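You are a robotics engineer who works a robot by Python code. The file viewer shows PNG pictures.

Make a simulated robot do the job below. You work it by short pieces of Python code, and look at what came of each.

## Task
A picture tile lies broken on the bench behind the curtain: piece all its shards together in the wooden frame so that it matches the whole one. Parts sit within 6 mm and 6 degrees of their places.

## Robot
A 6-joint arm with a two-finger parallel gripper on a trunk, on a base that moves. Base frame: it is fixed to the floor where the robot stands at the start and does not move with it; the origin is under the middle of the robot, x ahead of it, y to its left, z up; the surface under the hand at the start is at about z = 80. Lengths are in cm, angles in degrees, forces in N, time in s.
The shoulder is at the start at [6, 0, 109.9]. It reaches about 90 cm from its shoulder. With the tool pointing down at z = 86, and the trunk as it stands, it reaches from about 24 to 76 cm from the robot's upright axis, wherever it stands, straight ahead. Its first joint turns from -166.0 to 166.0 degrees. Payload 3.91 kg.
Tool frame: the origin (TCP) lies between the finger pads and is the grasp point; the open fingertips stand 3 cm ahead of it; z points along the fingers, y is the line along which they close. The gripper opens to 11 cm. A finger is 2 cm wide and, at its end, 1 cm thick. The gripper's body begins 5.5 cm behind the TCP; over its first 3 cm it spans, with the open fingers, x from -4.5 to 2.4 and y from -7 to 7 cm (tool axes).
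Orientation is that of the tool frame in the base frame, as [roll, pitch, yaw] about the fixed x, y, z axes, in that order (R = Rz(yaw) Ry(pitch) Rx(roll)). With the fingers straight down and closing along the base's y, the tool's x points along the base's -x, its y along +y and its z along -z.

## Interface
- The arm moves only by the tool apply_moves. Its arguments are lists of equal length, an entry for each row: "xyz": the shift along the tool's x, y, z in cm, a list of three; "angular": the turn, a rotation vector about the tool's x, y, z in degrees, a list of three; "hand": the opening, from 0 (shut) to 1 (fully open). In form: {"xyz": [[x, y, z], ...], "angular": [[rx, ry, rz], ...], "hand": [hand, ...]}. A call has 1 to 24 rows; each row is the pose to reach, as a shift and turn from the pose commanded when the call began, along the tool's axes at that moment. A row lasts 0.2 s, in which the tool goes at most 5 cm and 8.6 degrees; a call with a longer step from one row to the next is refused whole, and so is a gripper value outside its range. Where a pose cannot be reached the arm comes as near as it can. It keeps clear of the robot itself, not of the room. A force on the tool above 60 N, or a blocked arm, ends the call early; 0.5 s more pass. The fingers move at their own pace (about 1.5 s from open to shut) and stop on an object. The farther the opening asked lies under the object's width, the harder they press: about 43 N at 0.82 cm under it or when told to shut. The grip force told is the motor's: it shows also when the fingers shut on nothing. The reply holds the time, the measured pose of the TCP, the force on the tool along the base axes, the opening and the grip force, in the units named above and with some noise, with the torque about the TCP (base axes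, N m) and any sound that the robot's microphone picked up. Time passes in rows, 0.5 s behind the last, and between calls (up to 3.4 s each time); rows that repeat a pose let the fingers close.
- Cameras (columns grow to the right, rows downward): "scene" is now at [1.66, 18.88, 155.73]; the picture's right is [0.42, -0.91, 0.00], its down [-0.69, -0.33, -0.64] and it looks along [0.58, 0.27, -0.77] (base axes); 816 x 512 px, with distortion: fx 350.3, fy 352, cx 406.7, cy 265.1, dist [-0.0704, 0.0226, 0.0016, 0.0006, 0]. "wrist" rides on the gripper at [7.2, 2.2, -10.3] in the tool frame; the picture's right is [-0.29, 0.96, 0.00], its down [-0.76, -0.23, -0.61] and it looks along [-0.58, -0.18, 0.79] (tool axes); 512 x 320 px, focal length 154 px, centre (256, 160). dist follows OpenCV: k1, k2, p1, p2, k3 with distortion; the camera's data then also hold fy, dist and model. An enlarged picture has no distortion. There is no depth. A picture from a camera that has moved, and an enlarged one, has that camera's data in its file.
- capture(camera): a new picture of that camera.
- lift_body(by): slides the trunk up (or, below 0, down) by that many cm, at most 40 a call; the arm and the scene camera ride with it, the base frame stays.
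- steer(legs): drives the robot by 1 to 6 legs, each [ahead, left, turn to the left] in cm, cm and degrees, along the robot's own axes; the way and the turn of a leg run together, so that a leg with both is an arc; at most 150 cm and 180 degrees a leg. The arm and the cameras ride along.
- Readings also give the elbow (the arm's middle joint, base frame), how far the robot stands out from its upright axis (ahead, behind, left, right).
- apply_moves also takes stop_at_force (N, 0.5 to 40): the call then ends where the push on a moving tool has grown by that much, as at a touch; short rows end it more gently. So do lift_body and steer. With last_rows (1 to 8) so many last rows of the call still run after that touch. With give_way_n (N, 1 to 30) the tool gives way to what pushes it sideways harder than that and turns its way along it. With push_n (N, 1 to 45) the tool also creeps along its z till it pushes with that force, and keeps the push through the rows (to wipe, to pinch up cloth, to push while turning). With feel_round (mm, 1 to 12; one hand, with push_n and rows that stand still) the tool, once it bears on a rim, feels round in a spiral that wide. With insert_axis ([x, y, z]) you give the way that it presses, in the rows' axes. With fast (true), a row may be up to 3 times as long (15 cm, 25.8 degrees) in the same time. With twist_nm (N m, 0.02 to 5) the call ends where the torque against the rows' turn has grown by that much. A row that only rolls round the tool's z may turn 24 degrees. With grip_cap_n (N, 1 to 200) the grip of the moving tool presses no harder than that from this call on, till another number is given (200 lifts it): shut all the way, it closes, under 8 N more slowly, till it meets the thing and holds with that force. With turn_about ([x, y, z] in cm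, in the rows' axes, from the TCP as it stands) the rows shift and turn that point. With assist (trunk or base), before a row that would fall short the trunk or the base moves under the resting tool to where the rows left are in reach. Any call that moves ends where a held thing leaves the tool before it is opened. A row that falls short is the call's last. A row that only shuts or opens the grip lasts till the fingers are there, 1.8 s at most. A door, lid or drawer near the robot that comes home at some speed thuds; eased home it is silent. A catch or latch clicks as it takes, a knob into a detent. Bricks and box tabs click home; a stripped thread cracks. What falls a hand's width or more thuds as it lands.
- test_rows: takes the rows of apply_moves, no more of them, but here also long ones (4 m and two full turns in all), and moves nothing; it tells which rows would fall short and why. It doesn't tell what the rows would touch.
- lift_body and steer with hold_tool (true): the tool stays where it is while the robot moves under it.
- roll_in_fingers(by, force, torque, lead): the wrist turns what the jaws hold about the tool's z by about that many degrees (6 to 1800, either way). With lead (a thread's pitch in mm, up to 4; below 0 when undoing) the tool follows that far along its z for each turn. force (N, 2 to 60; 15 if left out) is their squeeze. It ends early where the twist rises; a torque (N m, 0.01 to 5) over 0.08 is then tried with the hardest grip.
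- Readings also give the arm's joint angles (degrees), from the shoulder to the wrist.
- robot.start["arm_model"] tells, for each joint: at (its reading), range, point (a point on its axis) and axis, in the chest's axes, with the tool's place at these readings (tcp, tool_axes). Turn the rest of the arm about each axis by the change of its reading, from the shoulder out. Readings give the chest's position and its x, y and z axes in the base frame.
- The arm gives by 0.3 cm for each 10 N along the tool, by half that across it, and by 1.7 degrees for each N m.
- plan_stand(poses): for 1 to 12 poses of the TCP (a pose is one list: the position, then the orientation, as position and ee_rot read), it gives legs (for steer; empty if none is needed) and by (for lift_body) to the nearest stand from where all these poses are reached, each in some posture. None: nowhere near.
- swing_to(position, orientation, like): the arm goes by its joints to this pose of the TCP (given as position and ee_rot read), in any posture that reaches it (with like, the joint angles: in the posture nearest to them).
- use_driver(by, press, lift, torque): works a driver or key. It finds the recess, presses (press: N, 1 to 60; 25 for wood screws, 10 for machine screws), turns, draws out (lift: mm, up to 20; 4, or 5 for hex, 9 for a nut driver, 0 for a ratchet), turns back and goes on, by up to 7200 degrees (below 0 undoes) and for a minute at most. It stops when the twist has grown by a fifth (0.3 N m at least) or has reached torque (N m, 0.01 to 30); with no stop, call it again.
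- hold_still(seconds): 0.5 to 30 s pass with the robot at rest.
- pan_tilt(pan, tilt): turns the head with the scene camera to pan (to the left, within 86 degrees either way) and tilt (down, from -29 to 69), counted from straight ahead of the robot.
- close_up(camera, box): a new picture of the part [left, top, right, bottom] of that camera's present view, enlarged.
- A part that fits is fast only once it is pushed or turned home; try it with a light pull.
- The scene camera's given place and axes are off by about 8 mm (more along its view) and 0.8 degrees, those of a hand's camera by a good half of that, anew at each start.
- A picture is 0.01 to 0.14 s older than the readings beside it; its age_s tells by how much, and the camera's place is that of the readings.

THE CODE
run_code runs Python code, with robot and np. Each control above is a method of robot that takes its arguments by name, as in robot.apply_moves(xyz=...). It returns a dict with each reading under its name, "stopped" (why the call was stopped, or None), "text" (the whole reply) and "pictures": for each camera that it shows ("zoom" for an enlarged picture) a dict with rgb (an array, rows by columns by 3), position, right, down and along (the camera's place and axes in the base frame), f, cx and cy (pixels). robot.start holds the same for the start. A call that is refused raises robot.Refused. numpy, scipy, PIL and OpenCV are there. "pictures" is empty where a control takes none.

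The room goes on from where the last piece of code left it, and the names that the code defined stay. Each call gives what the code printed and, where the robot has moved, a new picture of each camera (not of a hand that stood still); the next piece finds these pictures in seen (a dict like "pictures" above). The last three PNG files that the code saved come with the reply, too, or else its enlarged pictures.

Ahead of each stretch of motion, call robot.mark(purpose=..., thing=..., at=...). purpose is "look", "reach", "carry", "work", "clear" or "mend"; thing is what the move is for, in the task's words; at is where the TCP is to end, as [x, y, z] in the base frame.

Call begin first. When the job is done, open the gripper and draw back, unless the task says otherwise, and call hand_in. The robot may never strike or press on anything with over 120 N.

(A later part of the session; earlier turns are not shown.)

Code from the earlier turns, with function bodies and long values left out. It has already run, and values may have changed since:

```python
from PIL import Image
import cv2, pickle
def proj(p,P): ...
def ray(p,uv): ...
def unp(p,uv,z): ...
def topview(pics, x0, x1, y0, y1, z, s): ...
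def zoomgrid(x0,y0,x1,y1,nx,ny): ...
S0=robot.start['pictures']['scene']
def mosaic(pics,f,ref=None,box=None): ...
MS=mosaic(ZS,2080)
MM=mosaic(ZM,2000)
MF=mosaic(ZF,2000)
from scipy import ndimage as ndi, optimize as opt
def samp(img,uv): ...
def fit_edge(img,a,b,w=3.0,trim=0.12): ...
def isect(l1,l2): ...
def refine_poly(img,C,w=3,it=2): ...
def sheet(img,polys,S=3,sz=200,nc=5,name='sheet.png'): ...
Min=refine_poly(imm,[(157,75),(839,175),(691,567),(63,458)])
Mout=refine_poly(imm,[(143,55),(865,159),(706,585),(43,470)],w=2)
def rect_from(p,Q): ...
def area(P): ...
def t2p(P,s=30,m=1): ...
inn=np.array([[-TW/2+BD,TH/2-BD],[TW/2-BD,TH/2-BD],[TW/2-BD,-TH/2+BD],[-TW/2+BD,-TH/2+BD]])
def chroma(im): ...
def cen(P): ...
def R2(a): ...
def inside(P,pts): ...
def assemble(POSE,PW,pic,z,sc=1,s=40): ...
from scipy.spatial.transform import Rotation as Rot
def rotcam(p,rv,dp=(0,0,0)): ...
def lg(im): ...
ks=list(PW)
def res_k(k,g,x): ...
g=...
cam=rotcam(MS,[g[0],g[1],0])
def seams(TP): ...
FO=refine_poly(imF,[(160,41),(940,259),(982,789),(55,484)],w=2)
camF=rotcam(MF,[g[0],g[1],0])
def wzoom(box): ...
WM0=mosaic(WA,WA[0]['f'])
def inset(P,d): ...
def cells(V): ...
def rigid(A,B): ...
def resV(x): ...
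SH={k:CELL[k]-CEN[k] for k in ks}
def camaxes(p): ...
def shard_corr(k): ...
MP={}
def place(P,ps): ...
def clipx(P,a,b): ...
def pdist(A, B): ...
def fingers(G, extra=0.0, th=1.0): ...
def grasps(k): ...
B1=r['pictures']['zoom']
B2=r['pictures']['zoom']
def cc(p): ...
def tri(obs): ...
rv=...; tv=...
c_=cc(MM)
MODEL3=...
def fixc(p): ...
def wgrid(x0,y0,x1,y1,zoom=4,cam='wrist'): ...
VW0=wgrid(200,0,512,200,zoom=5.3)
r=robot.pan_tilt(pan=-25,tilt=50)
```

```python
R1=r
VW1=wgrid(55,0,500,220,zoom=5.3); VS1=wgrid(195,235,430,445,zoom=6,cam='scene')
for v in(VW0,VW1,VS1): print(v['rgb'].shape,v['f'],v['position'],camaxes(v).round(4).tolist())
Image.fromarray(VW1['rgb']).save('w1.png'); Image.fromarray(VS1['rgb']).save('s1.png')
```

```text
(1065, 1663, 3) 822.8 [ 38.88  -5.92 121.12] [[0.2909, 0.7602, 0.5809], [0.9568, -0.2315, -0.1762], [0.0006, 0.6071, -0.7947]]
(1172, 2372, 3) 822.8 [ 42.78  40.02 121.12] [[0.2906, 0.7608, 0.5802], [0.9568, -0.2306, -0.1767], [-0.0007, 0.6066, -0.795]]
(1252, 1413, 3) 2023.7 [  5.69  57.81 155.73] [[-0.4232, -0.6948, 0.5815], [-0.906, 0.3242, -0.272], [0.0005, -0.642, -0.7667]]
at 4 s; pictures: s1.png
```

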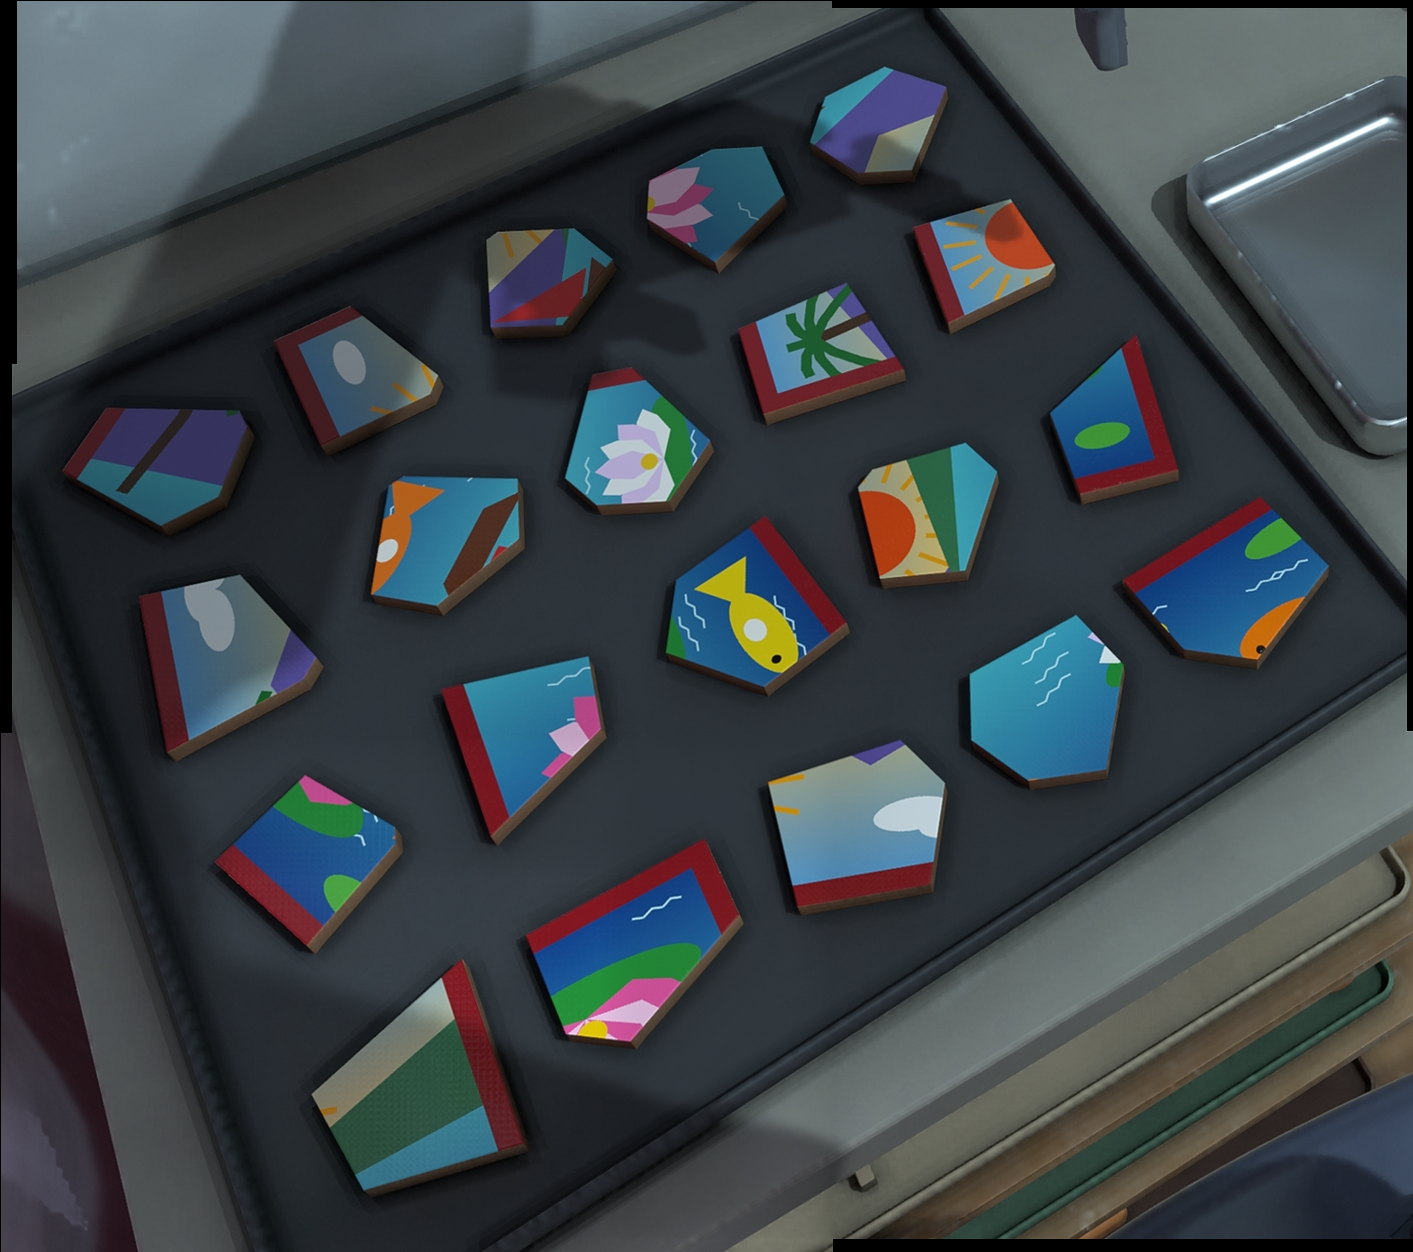

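View /workdir/runs/start0/w1.png

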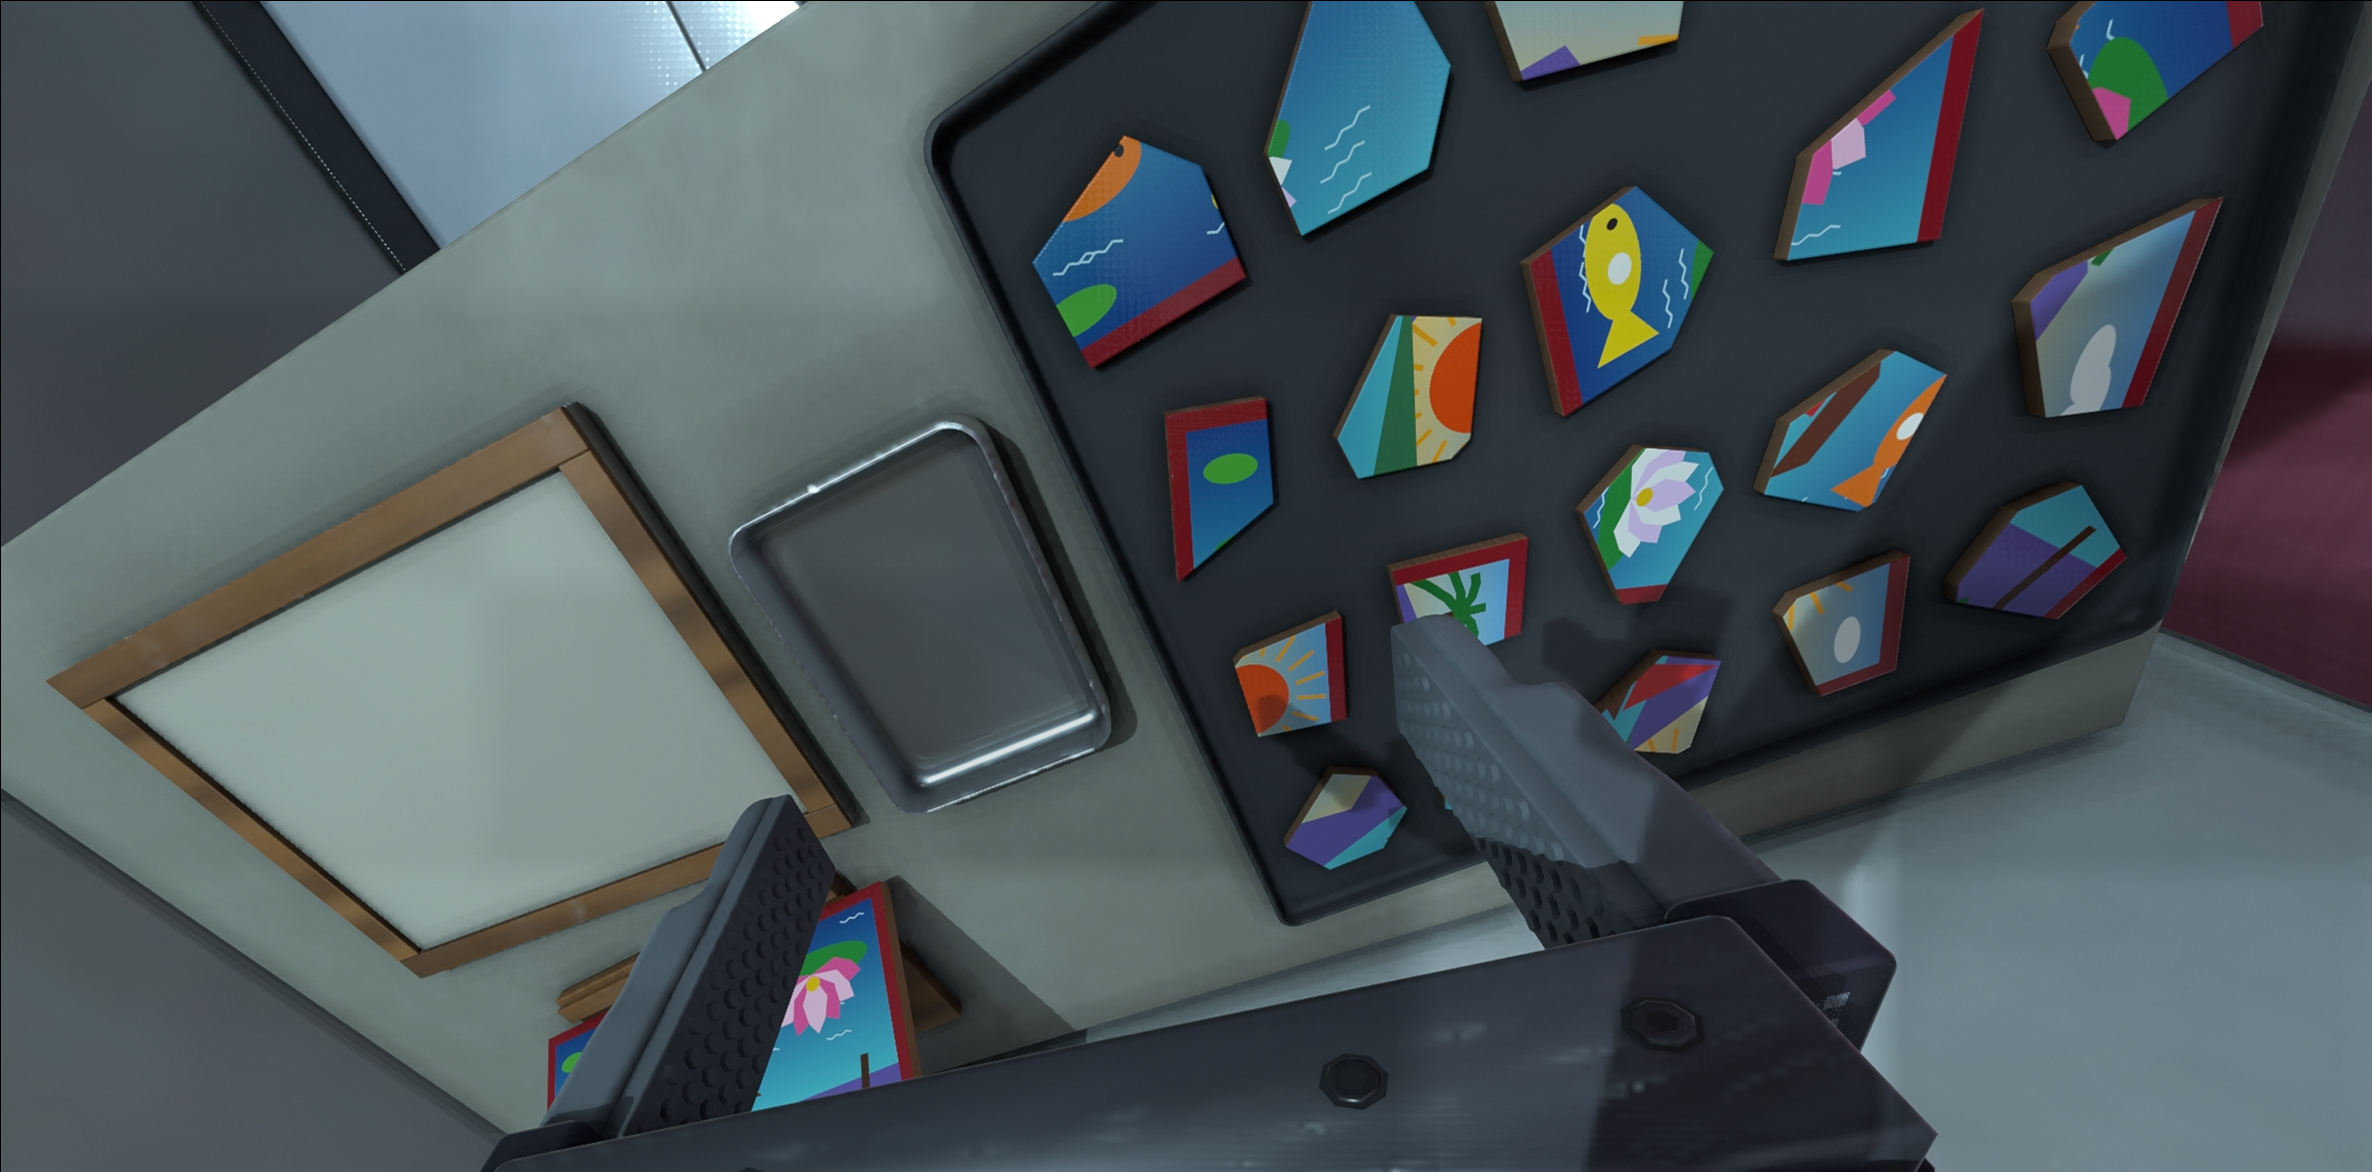

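```python
lib=r'''
def make_tex(k,view,camv,pose,z,s=40):
    v,u=np.mgrid[0:10*s,0:10*s]; T=np.stack([u/s-5,v/s-5],-1); Wp=place(T,pose)
    uv=proj(camv,np.concatenate([Wp,np.full(u.shape+(1,),z)],-1)).astype(np.float32)
    return cv2.remap(view['rgb'],uv[...,0],uv[...,1],cv2.INTER_CUBIC).astype(np.float32)
def make_edgels(k,tex,s=40):
    P=SH[k]; p=[];n=[];a=[];b=[];ei=[]
    for i in range(len(P)):
        A,B=P[i],P[(i+1)%len(P)]; L=np.linalg.norm(B-A); t=(B-A)/L; nn=np.array([t[1],-t[0]])
        for x in np.arange(.2,L-.15,.14):
            q=A+t*x; c=samp(tex,(np.array([q-nn*.09,q-nn*.2])+5)*s)
            if np.abs(c[0]-c[1]).max()>22: continue
            p.append(q);n.append(nn);a.append(c[0]);b.append([np.nan]*3);ei.append(i)
    gx=ndi.gaussian_filter(tex,(1.6,1.6,0),order=(0,1,0)); gy=ndi.gaussian_filter(tex,(1.6,1.6,0),order=(1,0,0))
    xx=(gx*gx).sum(-1);yy=(gy*gy).sum(-1);xy=(gx*gy).sum(-1); an=.5*np.arctan2(2*xy,xx-yy); m=np.sqrt(xx+yy)
    v,u=np.mgrid[0:10*s,0:10*s]; T=np.stack([u/s-5,v/s-5],-1); c_,s_=np.cos(an),np.sin(an)
    m1=ndi.map_coordinates(m,[v+s_,u+c_],order=1); m0=ndi.map_coordinates(m,[v-s_,u-c_],order=1)
    ok=(m>7)&(m>=m1)&(m>m0)&(inside(P,T)>.22); taken=set()
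    for j,i in zip(*np.nonzero(ok)):
        key=(j//6,i//6)
        if key in taken: continue
        nn=np.array([c_[j,i],s_[j,i]]); d=.5*(m0[j,i]-m1[j,i])/(m0[j,i]-2*m[j,i]+m1[j,i]); q=T[j,i]+nn*d/s
        c=samp(tex,(np.array([q-nn*.16,q-nn*.09,q+nn*.09,q+nn*.16])+5)*s)
        if np.linalg.norm(c[1]-c[2])<35 or max(np.abs(c[0]-c[1]).max(),np.abs(c[2]-c[3]).max())>20: continue
        taken.add(key); p.append(q);n.append(nn);a.append(c[1]);b.append(c[2]);ei.append(-1)
    return dict(p=np.array(p),n=np.array(n),a=np.array(a),b=np.array(b),e=np.array(ei))
def getf(view):
    if 'imf' not in view: view['imf']=[np.ascontiguousarray(view['rgb'].astype(np.float32))]
    return view['imf'][0]
def rsamp(img,uv):
    uv=uv.astype(np.float32); return cv2.remap(img,uv[...,0],uv[...,1],cv2.INTER_CUBIC,borderMode=cv2.BORDER_CONSTANT)
def chr2(c): c=np.maximum(c,0)+12; return c/c.sum(-1,keepdims=True)
ST=.5
def profiles(view,camv,P3,N3,a,b,w,sg=.06):
    uv=proj(camv,P3); T3=np.cross(N3,[0,0,1.]) if N3.shape[1]==3 else None
    t=proj(camv,P3+.01*T3)-uv; t/=np.linalg.norm(t,axis=1,keepdims=True); n=np.c_[t[:,1],-t[:,0]]
    dn=((proj(camv,P3+.01*N3)-uv)*n).sum(1)/.01; n=n*np.sign(dn)[:,None]; ppc=abs(dn)
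    o=np.arange(-w-5,w+5+1e-6,ST); img=getf(view)
    G=uv[:,None]+o[None,:,None]*n[:,None]
    pr=(rsamp(img,G)+rsamp(img,G+t[:,None])+rsamp(img,G-t[:,None]))/3
    gr=np.linalg.norm(ndi.gaussian_filter1d(pr,1.6,axis=1,order=1,mode='nearest'),axis=2)/ST
    d=5; A=np.roll(pr,d,1); B=np.roll(pr,-d,1)
    lum=(A.sum(-1)+B.sum(-1))/6+20
    ea=np.linalg.norm(chr2(A)-chr2(a)[:,None],axis=2); eb=np.nan_to_num(np.linalg.norm(chr2(B)-chr2(b)[:,None],axis=2))
    la=np.log((A.sum(-1)+20)/(a.sum(-1)+20)[:,None]); la=np.maximum(0,np.maximum(la-.5,-.9-la))
    S=np.minimum(gr/lum,.25)**.7*np.exp(-(ea**2+eb**2)/(2*sg*sg)-la**2/.1)
    # the outer colour must differ from the expected inner one more than the inner does
    eo=np.linalg.norm(chr2(B)-chr2(a)[:,None],axis=2); S*=np.where(eo<ea-.012,.2,1)
    H,W=img.shape[:2]; ok=(G[...,0]>4)&(G[...,0]<W-5)&(G[...,1]>4)&(G[...,1]<H-5)&(A.sum(-1)>3)&(B.sum(-1)>3)&(((P3-camv['position'])@camv['along'])>2)[:,None]
    S*=ok; S[:,:9]=0; S[:,-9:]=0
    return uv,n,ppc,o,gr,S
def vote(n,o,S,w):
    Sm=ndi.maximum_filter1d(S,5,axis=1); d=np.arange(-w,w+.1,1. if w<25 else 2.); D=np.stack(np.meshgrid(d,d),-1).reshape(-1,2); D=D[np.linalg.norm(D,axis=1)<=w]
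    idx=np.clip(np.round((D@n.T-o[0])/ST).astype(int),0,len(o)-1); tot=Sm[np.arange(len(n))[None],idx].sum(1)
    return D[tot.argmax()]
def measure(view,camv,P3,N3,a,b,w=3,coarse=0,mask=None,sg=.06):
    uv,n,ppc,o,gr,S=profiles(view,camv,P3,N3,a,b,w+coarse,sg)
    if mask is not None: S=S*mask[:,None]
    c=n@vote(n,o,S,coarse) if coarse else np.zeros(len(n))
    pk=(gr>=np.roll(gr,1,1))&(gr>np.roll(gr,-1,1)); rel=o[None]-c[:,None]
    S2=S*pk*(abs(rel)<=w)*np.exp(-rel**2/(2*w*w)); j=S2.argmax(1).clip(1,len(o)-2); i=np.arange(len(j))
    g0,g1,g2=gr[i,j-1],gr[i,j],gr[i,j+1]; off=o[j]+ST*np.clip(.5*(g0-g2)/np.minimum(g0-2*g1+g2,-1e-6),-1,1)
    return dict(q=uv+off[:,None]*n,n=n,ok=S2[i,j]>.035,ppc=ppc,off=off)
def sh3(k,pose,z,tilt=None,sc=None):
    E=EDG[k]; sc=SC if sc is None else sc
    return np.c_[place(E['p']*sc,pose),np.full(len(E['p']),z)],np.c_[E['n']@R2(pose[2]).T,np.zeros(len(E['p']))]
def mount(p,m,d=None):
    # m: mount error in the camera's own axes (rotvec, shift); d: this view's pose error in base axes
    q={k:v for k,v in p.items() if k not in('rgb','imf')}; R=camaxes(p); pos=p['position']+R@m[3:]; R=R@Rot.from_rotvec(m[:3]).as_matrix()
    if d is not None: R=Rot.from_rotvec(d[:3]).as_matrix()@R; pos=pos+d[3:]
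    q.update(position=pos,right=R[:,0],down=R[:,1],along=R[:,2]); return q
def frame_edgels(F,camv):
    # F: x,y,theta,z_rim,inner w,h,outer w,h,rim height ; frame axes (u right, v up)
    p=[];n=[];kind=[]
    for kd,(w,h),sg in((0,F[4:6],-1),(1,F[6:8],1)):
        for nx,ny in((1,0),(0,1),(-1,0),(0,-1)):
            L=h if nx else w; x=np.linspace(-.485,.485,60 if nx else 90)*L
            p.append(np.c_[nx*w/2+(0*x if nx else x),ny*h/2+(x if nx else 0*x)]); n.append(np.tile([sg*nx,sg*ny],(len(x),1))); kind+=[kd]*len(x)
    p=place(np.vstack(p),F[:3]); n=np.vstack(n)@R2(F[2]).T; kind=np.array(kind)
    return p,n,kind
def frame3(F,face):
    p,n,kind=frame_edgels(F,None)
    return np.c_[p,F[3]-face*F[8]],np.c_[n,np.zeros(len(p))]
def frame_face(F,camv):
    p,n,kind=frame_edgels(F,None); d=camv['position']-np.c_[p,np.full(len(p),F[3])]
    t=(d[:,:2]*n).sum(1)/d[:,2]
    return (t>0).astype(float),t,kind
WOOD=np.array([112.,80,50])
def draw(view,items,name,scale=1,crop=None):
    im=view['rgb'].copy(); off=np.zeros(2)
    if crop is not None: im=im[max(0,crop[1]):crop[3],max(0,crop[0]):crop[2]]; off=np.maximum(0,crop[:2])
    im=cv2.resize(im,None,fx=scale,fy=scale,interpolation=cv2.INTER_CUBIC if scale>=1 else cv2.INTER_AREA) if scale!=1 else np.ascontiguousarray(im)
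    for pts,col,line in items:
        q=np.round(((np.asarray(pts)-off+.5)*scale-.5)*16).clip(-1e6,1e6).astype(np.int32)
        if line: cv2.polylines(im,[q],True,col,1,cv2.LINE_AA,4)
        else:
            for x in q: cv2.circle(im,(int(x[0]),int(x[1])),18,col,-1,cv2.LINE_AA,4)
    Image.fromarray(im).save(name)
'''
exec(lib); SC=1.0
TEX={k:make_tex(k,MS,cam,MP[k],g[2]) for k in ks}; EDG={k:make_edgels(k,TEX[k]) for k in ks}
print({k:((EDG[k]['e']>=0).sum(),(EDG[k]['e']<0).sum()) for k in ks})
# first guesses
mS=np.r_[camaxes(MS).T@np.array([g[0],g[1],0]),0,0,0]; mW=np.zeros(6)
ZTOP=g[2]
items=[]
for view,m,co in((VS1,mS,45),(VW1,mW,60)):
    cv_=mount(view,m); items=[]
    for k in ks:
        P3,N3=sh3(k,MP[k],ZTOP); M=measure(view,cv_,P3,N3,EDG[k]['a'],EDG[k]['b'],w=5,coarse=co)
        items+=[(M['q'][M['ok']],(255,255,0),0),(proj(cv_,np.c_[place(SH[k],MP[k]),np.full(len(SH[k]),ZTOP)]),(255,0,0),1)]
    draw(view,items,'t_%s.png'%view['cam'],scale=.7)
```

```text
{1: (np.int64(135), np.int64(124)), 2: (np.int64(134), np.int64(151)), 3: (np.int64(110), np.int64(159)), 4: (np.int64(91), np.int64(110)), 5: (np.int64(135), np.int64(95)), 6: (np.int64(148), np.int64(133)), 7: (np.int64(101), np.int64(117)), 8: (np.int64(120), np.int64(210)), 9: (np.int64(147), np.int64(294)), 10: (np.int64(130), np.int64(227)), 11: (np.int64(117), np.int64(106)), 12: (np.int64(139), np.int64(91)), 13: (np.int64(136), np.int64(130)), 14: (np.int64(116), np.int64(193)), 15: (np.int64(138), np.int64(108)), 16: (np.int64(148), np.int64(115)), 17: (np.int64(138), np.int64(160)), 18: (np.int64(132), np.int64(109)), 19: (np.int64(122), np.int64(30)), 20: (np.int64(126), np.int64(121))}
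<string>:45: RuntimeWarning: invalid value encountered in log
at 4 s; pictures: t_scene.png, t_wrist.png
```

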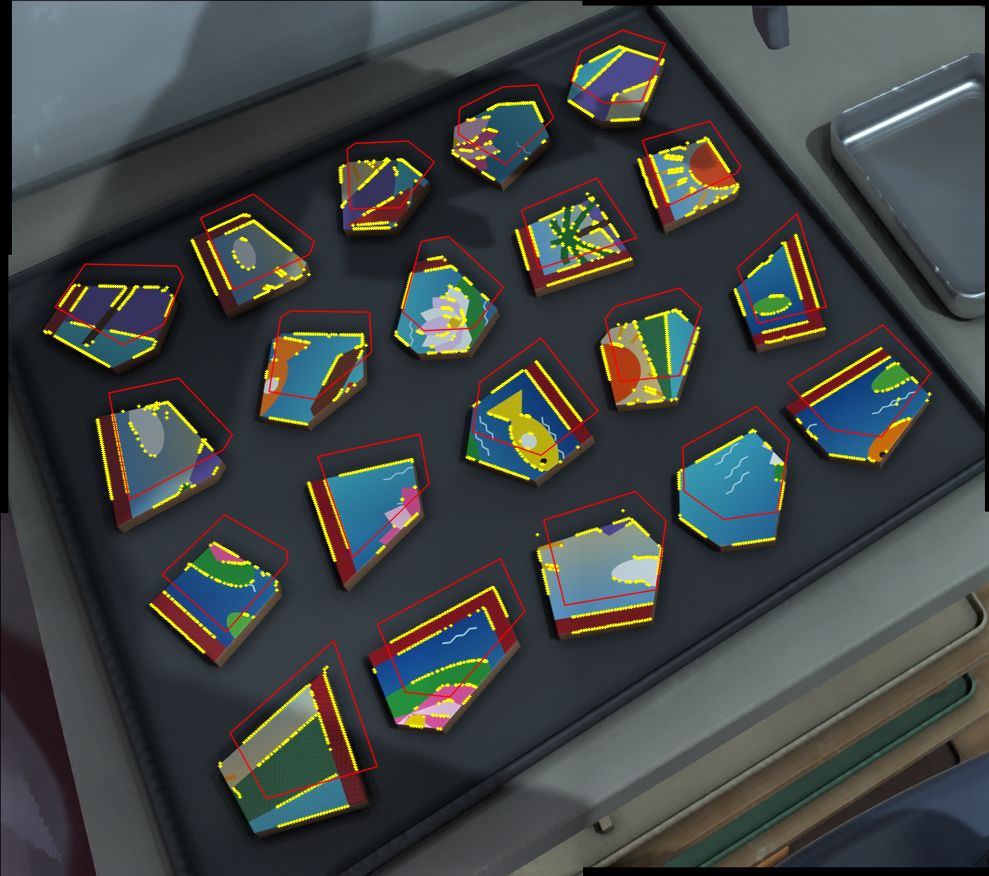

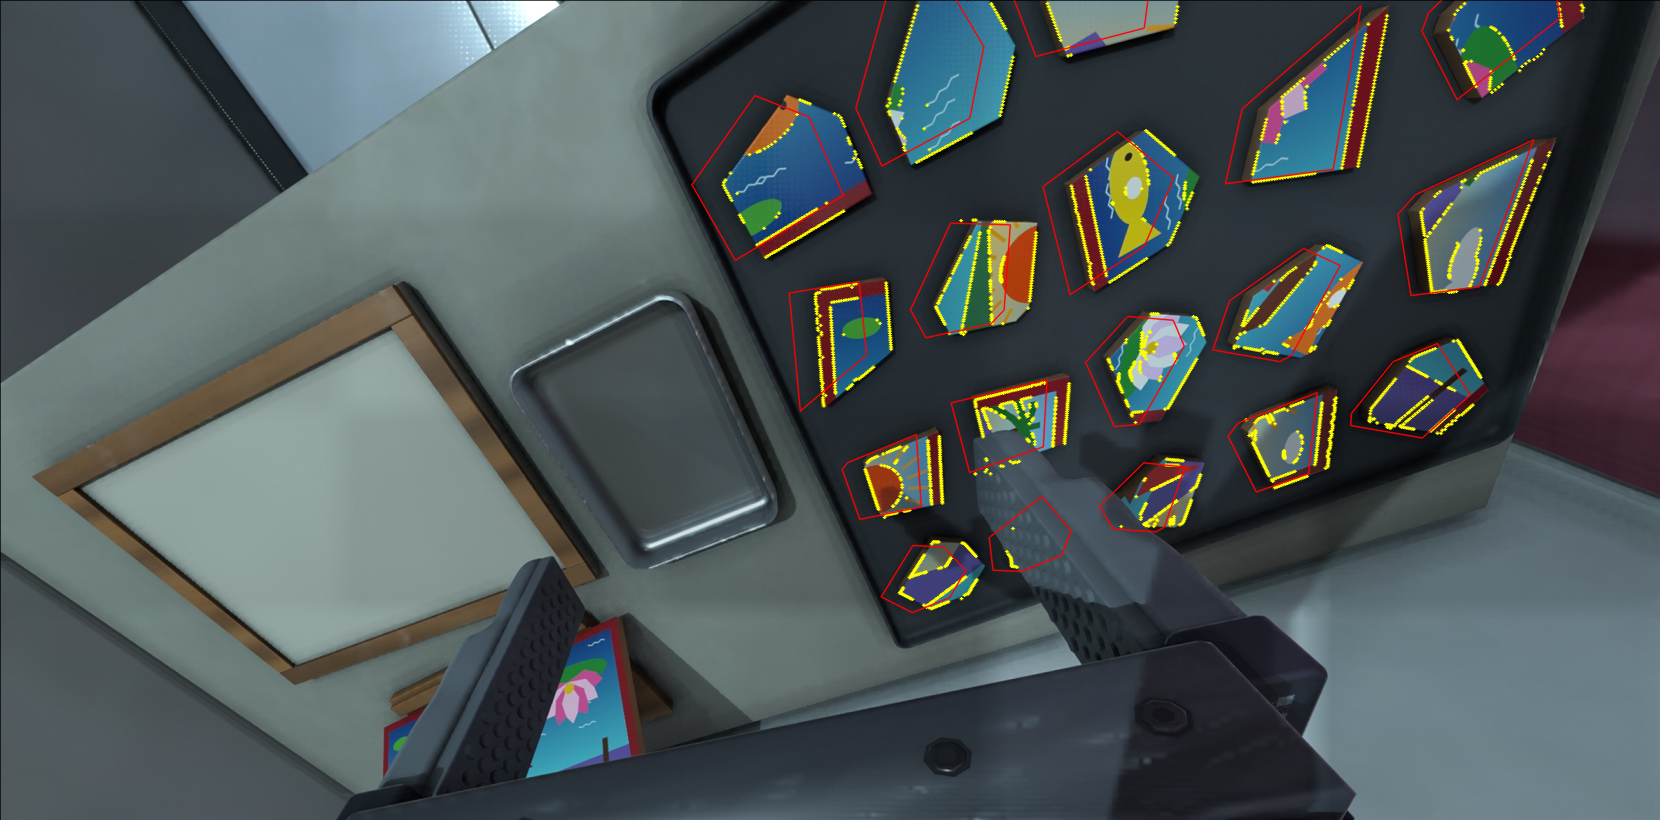

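```python
import warnings; warnings.filterwarnings('ignore')
lib2=r'''
def solve(B,PR,factors,it=4,c=1.0,free=None):
    names=[n for n in B if any(n in f[0] for f in factors) and (free is None or n in free)]; ix={};N=0
    for n in names: ix[n]=np.arange(N,N+len(B[n]));N+=len(B[n])
    for _ in range(it):
        A=np.zeros((N,N));b=np.zeros(N)
        for n in names:
            if n in PR: w=1/np.asarray(PR[n][1],float)**2; A[ix[n],ix[n]]+=w; b[ix[n]]+=w*(B[n]-PR[n][0])
        for bl,fn,wt in factors:
            xs=[B[n] for n in bl]; r=fn(*xs)
            if len(r)==0: continue
            J=[];id_=[]
            for j,n in enumerate(bl):
                if n not in ix: continue
                for i in range(len(xs[j])):
                    x2=list(xs); x2[j]=xs[j].copy(); x2[j][i]+=1e-5; J.append((fn(*x2)-r)/1e-5)
                id_+=list(ix[n])
            if not J: continue
            J=np.stack(J,1); w=wt/(1+(r/c)**2); A[np.ix_(id_,id_)]+=(J*w[:,None]).T@J; b[id_]+=(J*w[:,None]).T@r
        A+=1e-6*np.eye(N); d=-np.linalg.solve(A,b)
        for n in names: B[n]=B[n]+d[ix[n]]
    C=np.sqrt(np.diag(np.linalg.inv(A))); return {n:C[ix[n]] for n in names}
def frame_pts(F,sel=None):
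    p,n,kind=frame_edgels(F,None); N=len(p); inn=kind==0
    P=np.r_[np.c_[p,np.full(N,F[3])],np.c_[p[inn],np.full(inn.sum(),F[3]-F[8])]]
    Nn=np.r_[np.c_[n,np.zeros(N)],np.c_[-n[inn],np.zeros(inn.sum())]]
    return P,Nn,np.r_[kind,np.full(inn.sum(),2)]
FLOORC=np.array([125.,138,132])
def frame_measure(view,cv_,F,w,coarse=0,maskfn=None):
    P,N,kind=frame_pts(F); d=cv_['position']-P; t=(d[:,:2]*N[:,:2]).sum(1)/d[:,2]; t[kind==2]*=-1
    sc=np.linalg.norm(proj(cv_,P+.01*N)-proj(cv_,P),axis=1)/.01
    wall=t*F[8]*sc
    m=np.where(kind==2,wall>4,(t<-.03)|(wall>4))
    if maskfn is not None: m&=maskfn(P)
    a=np.where((kind==2)[:,None],FLOORC,WOOD); b=np.where((kind==2)[:,None]|((t>0)[:,None]),WOOD*.6,np.nan)
    M=measure(view,cv_,P,N,a,b,w=w,coarse=coarse,mask=m,sg=.08); M['kind']=kind; return M
'''
exec(lib2)
B={'mS':mS.copy(),'mW':mW.copy(),'G':np.array([g[2],1.0])}
PR={'mS':(np.zeros(6),[.015]*3+[.8]*3),'mW':(np.zeros(6),[.008]*3+[.45]*3),'G':(np.array([81.5,1]),[3,.05])}
for k in ks: B['p%d'%k]=MP[k].copy()
Pf=unp(camF,FO,g[2]-.3)[:,:2]
B['F']=np.r_[Pf.mean(0),np.radians(-85.1),g[2]-.3,30.45,20.43,34.15,23.97,.4]; PR['F']=(B['F'].copy(),[5,5,.1,5,1,1,1,1,.3])
for v in(MS,MF): v['cam']='scene'
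MS_=fixc(MS); MF_=fixc(MF)
VIEWS={'MS':(MS_,'mS','d0s',ks,False),'MF':(MF_,'mS','d0s',[],True),'VS1':(VS1,'mS','d1s',ks,False),'VW0':(VW0,'mW','d0w',[5,10,15,14,20],True),'VW1':(VW1,'mW','d1w',[k for k in ks if k not in(4,16,17)],True)}
for n in('d0s','d1s','d0w','d1w'): B[n]=np.zeros(6); PR[n]=(np.zeros(6),[.001]*3+[.08]*3)
def build(VIEWS,w,coarse,show=None):
    fs=[];tags=[]
    for vn,(view,mn,dn,kk,fr) in VIEWS.items():
        cv_=mount(view,B[mn],B[dn]); items=[]; hd={k:v for k,v in view.items() if k not in('rgb','imf')}
        for k in kk:
            P3,N3=sh3(k,B['p%d'%k],B['G'][0],sc=B['G'][1]); M=measure(view,cv_,P3,N3,EDG[k]['a'],EDG[k]['b'],w=w,coarse=coarse); ok=M['ok']
            if ok.sum()<25: continue
            def fn(m,d,p,G,E=EDG[k]['p'][ok],q=M['q'][ok],n=M['n'][ok],hd=hd):
                return ((proj(mount(hd,m,d),np.c_[place(E*G[1],p),np.full(len(E),G[0])])-q)*n).sum(1)
            fs.append(([mn,dn,'p%d'%k,'G'],fn,.3)); tags.append((vn,k))
            items+=[(M['q'][ok],(255,255,0),0),(proj(cv_,np.c_[place(SH[k]*B['G'][1],B['p%d'%k]),np.full(len(SH[k]),B['G'][0])]),(255,0,0),1)]
        if fr:
            M=frame_measure(view,cv_,B['F'],w,coarse); ok=M['ok']
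            def fn(m,d,F,ok=ok,q=M['q'][ok],n=M['n'][ok],hd=hd): return ((proj(mount(hd,m,d),frame_pts(F)[0][ok])-q)*n).sum(1)
            fs.append(([mn,dn,'F'],fn,.3)); tags.append((vn,'F')); items+=[(proj(cv_,frame_pts(B['F'])[0]),(255,0,0),0),(M['q'][ok],(255,255,0),0)]
        if show and vn in show: draw(view,items,'t_%s.png'%vn,scale=show[vn])
    return fs,tags
def report(fs,tags):
    d={}
    for (bl,fn,_),(vn,k) in zip(fs,tags): d.setdefault((vn,k=='F'),[]).append(fn(*[B[n] for n in bl]))
    print({k:(len(np.concatenate(v)),round(float(np.median(abs(np.concatenate(v)))),2)) for k,v in d.items()})
np.set_printoptions(suppress=True,linewidth=170)
V_={n:(v[0],v[1],v[2],v[3],False) for n,v in VIEWS.items()}
fs,tags=build(V_,5,60); solve(B,PR,fs,it=6,c=8); solve(B,PR,fs,it=4,c=2); report(fs,tags)
fs,tags=build(V_,4,8); solve(B,PR,fs,it=4,c=1); report(fs,tags)
Pf=unp(mount(MF_,B['mS'],B['d0s']),FO,B['G'][0]-.3)[:,:2]; B['F'][:2]=Pf.mean(0); B['F'][3]=B['G'][0]-.3
fs,tags=build(VIEWS,8,20); solve(B,PR,fs,it=5,c=3); report(fs,tags)
for i in range(2):
    fs,tags=build(VIEWS,3,0,show={'MF':1,'VW0':1,'VW1':.75} if i else None); sd=solve(B,PR,fs,it=4,c=.7); report(fs,tags)
for n in('mS','mW','G','F','d0s','d1s','d0w','d1w'): print(n,B[n].round(4),sd[n].round(4))
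```

```text
{('MS', False): (5339, 0.1), ('VS1', False): (3159, 0.23), ('VW0', False): (501, 0.45), ('VW1', False): (2448, 0.33)}
{('MS', False): (5343, 0.09), ('VS1', False): (5325, 0.12), ('VW0', False): (708, 0.16), ('VW1', False): (4061, 0.15)}
{('MS', False): (5343, 0.09), ('MF', True): (689, 0.28), ('VS1', False): (5320, 0.12), ('VW0', False): (714, 0.17), ('VW0', True): (450, 0.31), ('VW1', False): (4081, 0.16), ('VW1', True): (425, 0.3)}
{('MS', False): (5342, 0.09), ('MF', True): (690, 0.24), ('VS1', False): (5320, 0.12), ('VW0', False): (715, 0.17), ('VW0', True): (522, 0.25), ('VW1', False): (4065, 0.15), ('VW1', True): (452, 0.24)}
{('MS', False): (5342, 0.09), ('MF', True): (689, 0.25), ('VS1', False): (5321, 0.12), ('VW0', False): (716, 0.17), ('VW0', True): (523, 0.25), ('VW1', False): (4060, 0.15), ('VW1', True): (447, 0.22)}
mS [-0.0019  0.0075 -0.009  -1.2663 -0.4759  0.9055] [0.0008 0.0017 0.002  0.1672 0.2756 0.3362]
mW [-0.0015  0.0049  0.0025 -0.2154 -0.2516 -0.3405] [0.0009 0.0016 0.002  0.1481 0.2642 0.3216]
G [81.5131  0.9979] [0.4073 0.0025]
F [55.2109  1.7918 -1.4838 81.8886 30.1192 20.1325 33.6531 23.6299  0.4254] [0.1615 0.1558 0.0024 0.4061 0.0753 0.0514 0.0841 0.0595 0.0106]
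d0s [-0.      0.0003 -0.0001 -0.0054 -0.0031  0.0191] [0.0008 0.0008 0.0007 0.0779 0.0779 0.0604]
d1s [-0.0003 -0.0002  0.0001  0.0198  0.0053 -0.023 ] [0.0008 0.0008 0.0007 0.0779 0.078  0.0604]
d0w [-0.0001 -0.      0.001   0.0065 -0.0168 -0.0017] [0.0007 0.0008 0.0007 0.0775 0.079  0.0583]
d1w [ 0.0001 -0.     -0.001  -0.0208  0.014   0.0054] [0.0007 0.0008 0.0007 0.0767 0.0782 0.0582]
at 4 s; pictures: t_MF.png, t_VW0.png, t_VW1.png
```

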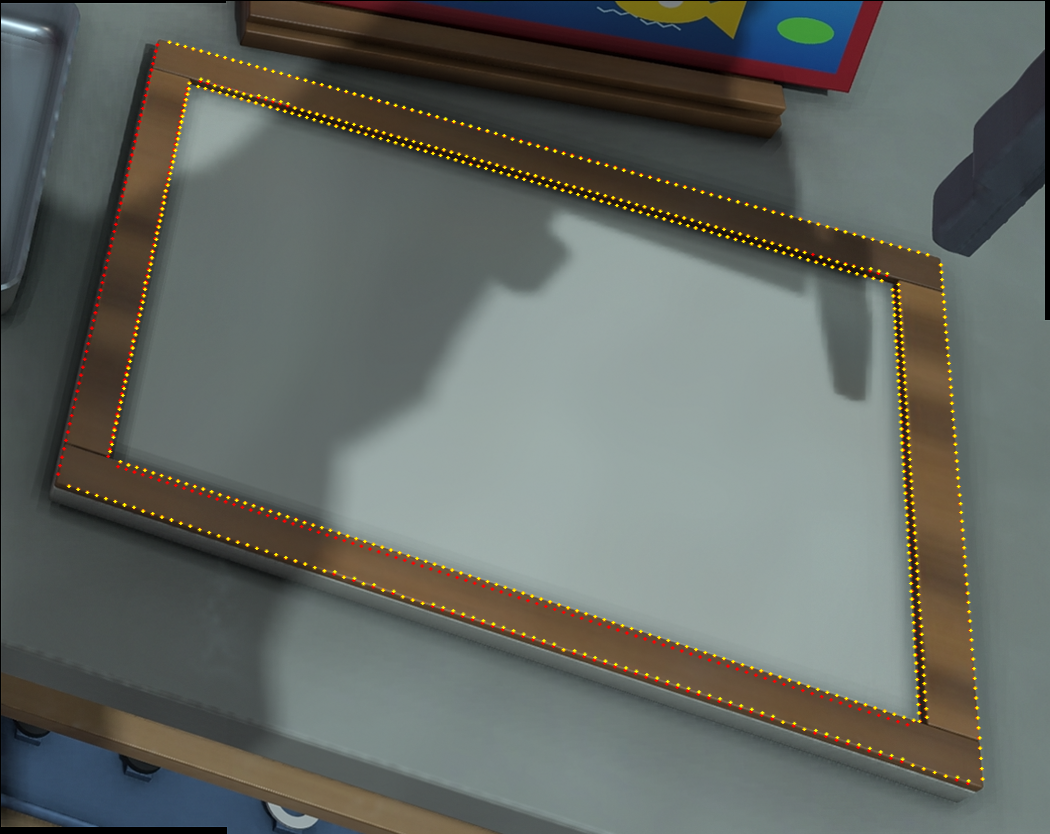

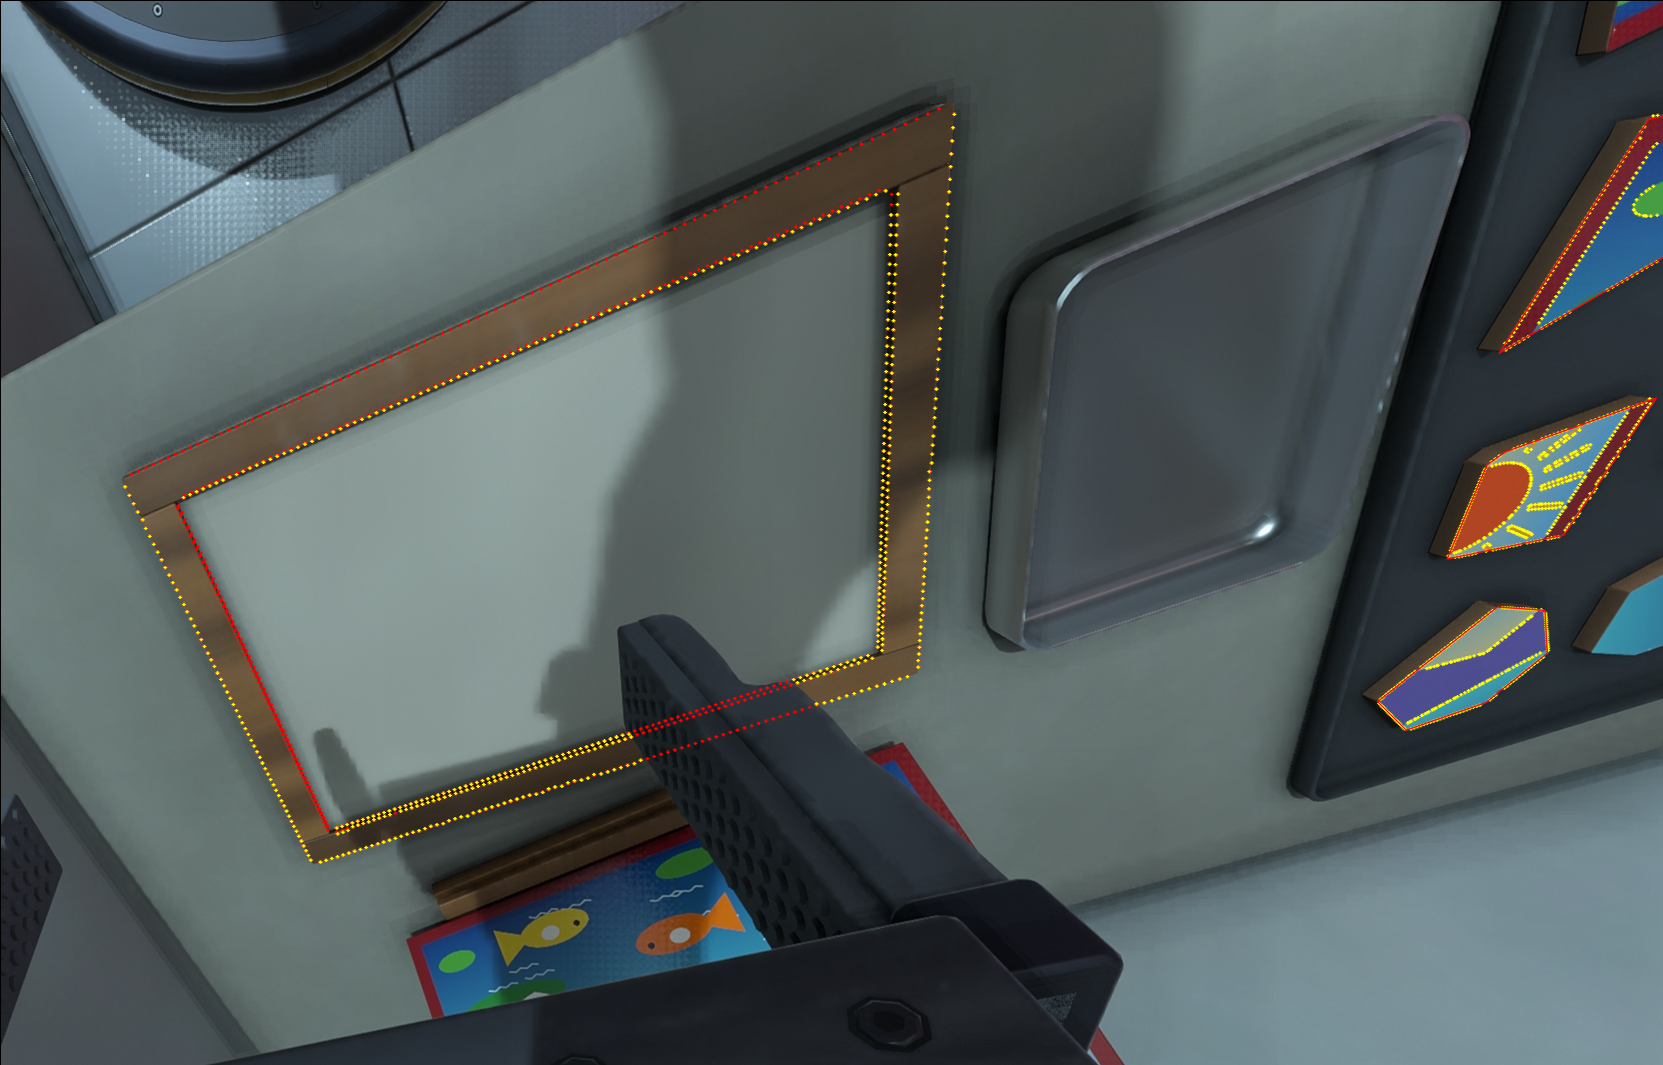

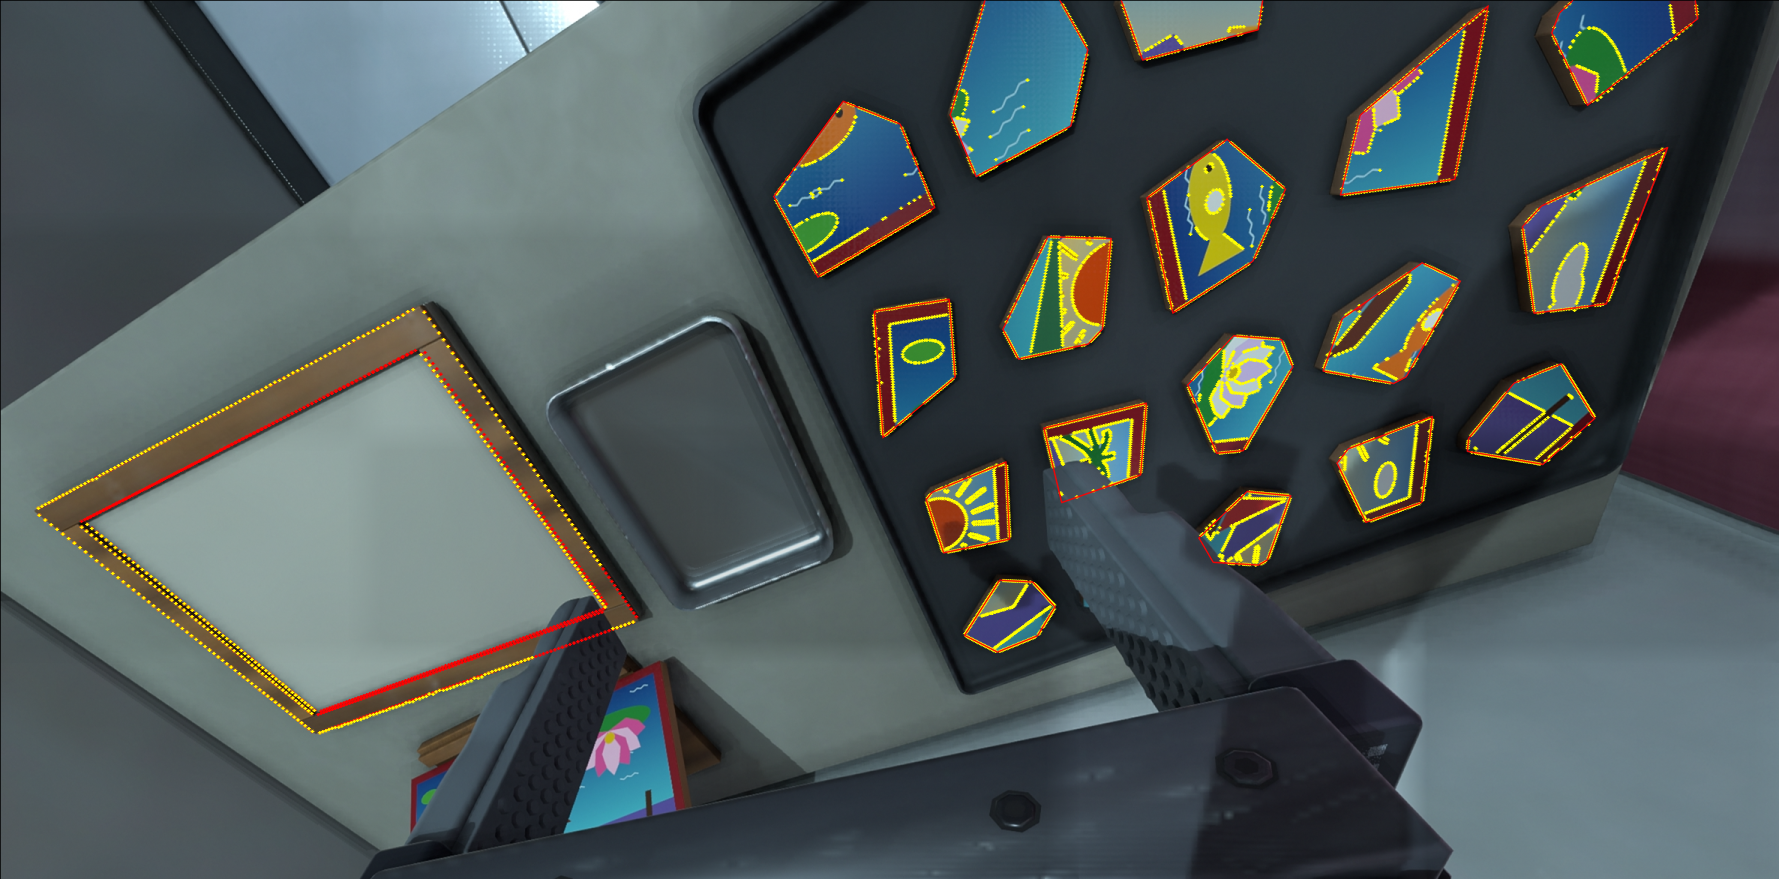

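```python
# thickness from bottom edges of camera-facing sides
for vn in('MS','VS1','VW1'):
    view,mn,dn,kk,_=VIEWS[vn]; cv_=mount(view,B[mn],B[dn]); hs=np.arange(0.3,1.4,.01); tot=np.zeros(len(hs))
    for k in kk:
        E=EDG[k]; m=E['e']>=0; P3,N3=sh3(k,B['p%d'%k],B['G'][0],sc=B['G'][1]); P3,N3=P3[m],N3[m]
        d=cv_['position']-P3; t=(d*N3).sum(1)/d[:,2]; P3=P3[t>.45]
        if len(P3)==0: continue
        pr=rsamp(getf(view),proj(cv_,P3[:,None]-hs[None,:,None]*np.array([0,0,1.])))
        tot+=-np.gradient(pr[...,0],axis=1).sum(0)
    tot[hs<.5]=0; print(vn,hs[tot.argmax()].round(2))
# nominal mount
az=np.radians(16.9); el=np.arctan2(.6068,.7949)
rn=np.array([-np.sin(az),np.cos(az),0]); an=np.array([-np.cos(az)*np.sin(el),-np.sin(az)*np.sin(el),np.cos(el)]); RN=np.c_[rn,np.cross(an,rn),an]; TN=np.array([7.1,2.16,-10.28]); print(RN.round(4))
def toolcam(view,m):
    # the wrist camera in the tool frame
    q={k:view[k] for k in('f','cx','cy')}; R=RN@Rot.from_rotvec(m[:3]).as_matrix(); q.update(position=TN+RN@m[3:],right=R[:,0],down=R[:,1],along=R[:,2]); return q
tc=toolcam(VW1,B['mW'])
pts=np.array([[sx,5.5*sy,3] for sy in(-1,1) for sx in(1,-1)]); print(proj(tc,pts).round(1))
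im=VW1['rgb']; a=im[770:950,740:880]; b=im[600:780,1350:1490]
Image.fromarray(cv2.resize(np.clip(np.hstack([a,b]).astype(float)*1.6,0,255).astype(np.uint8),None,fx=5,fy=5,interpolation=cv2.INTER_CUBIC)).save('fing.png')
```

```text
MS 0.83
VS1 0.83
VW1 0.82
[[-0.2907 -0.7605 -0.5806]
 [ 0.9568 -0.2311 -0.1764]
 [ 0.     -0.6068  0.7949]]
[[ 788.4  779.3]
 [ 836.1  858.2]
 [1374.5  617.1]
 [1382.7  718.5]]
at 4 s; pictures: fing.png
```

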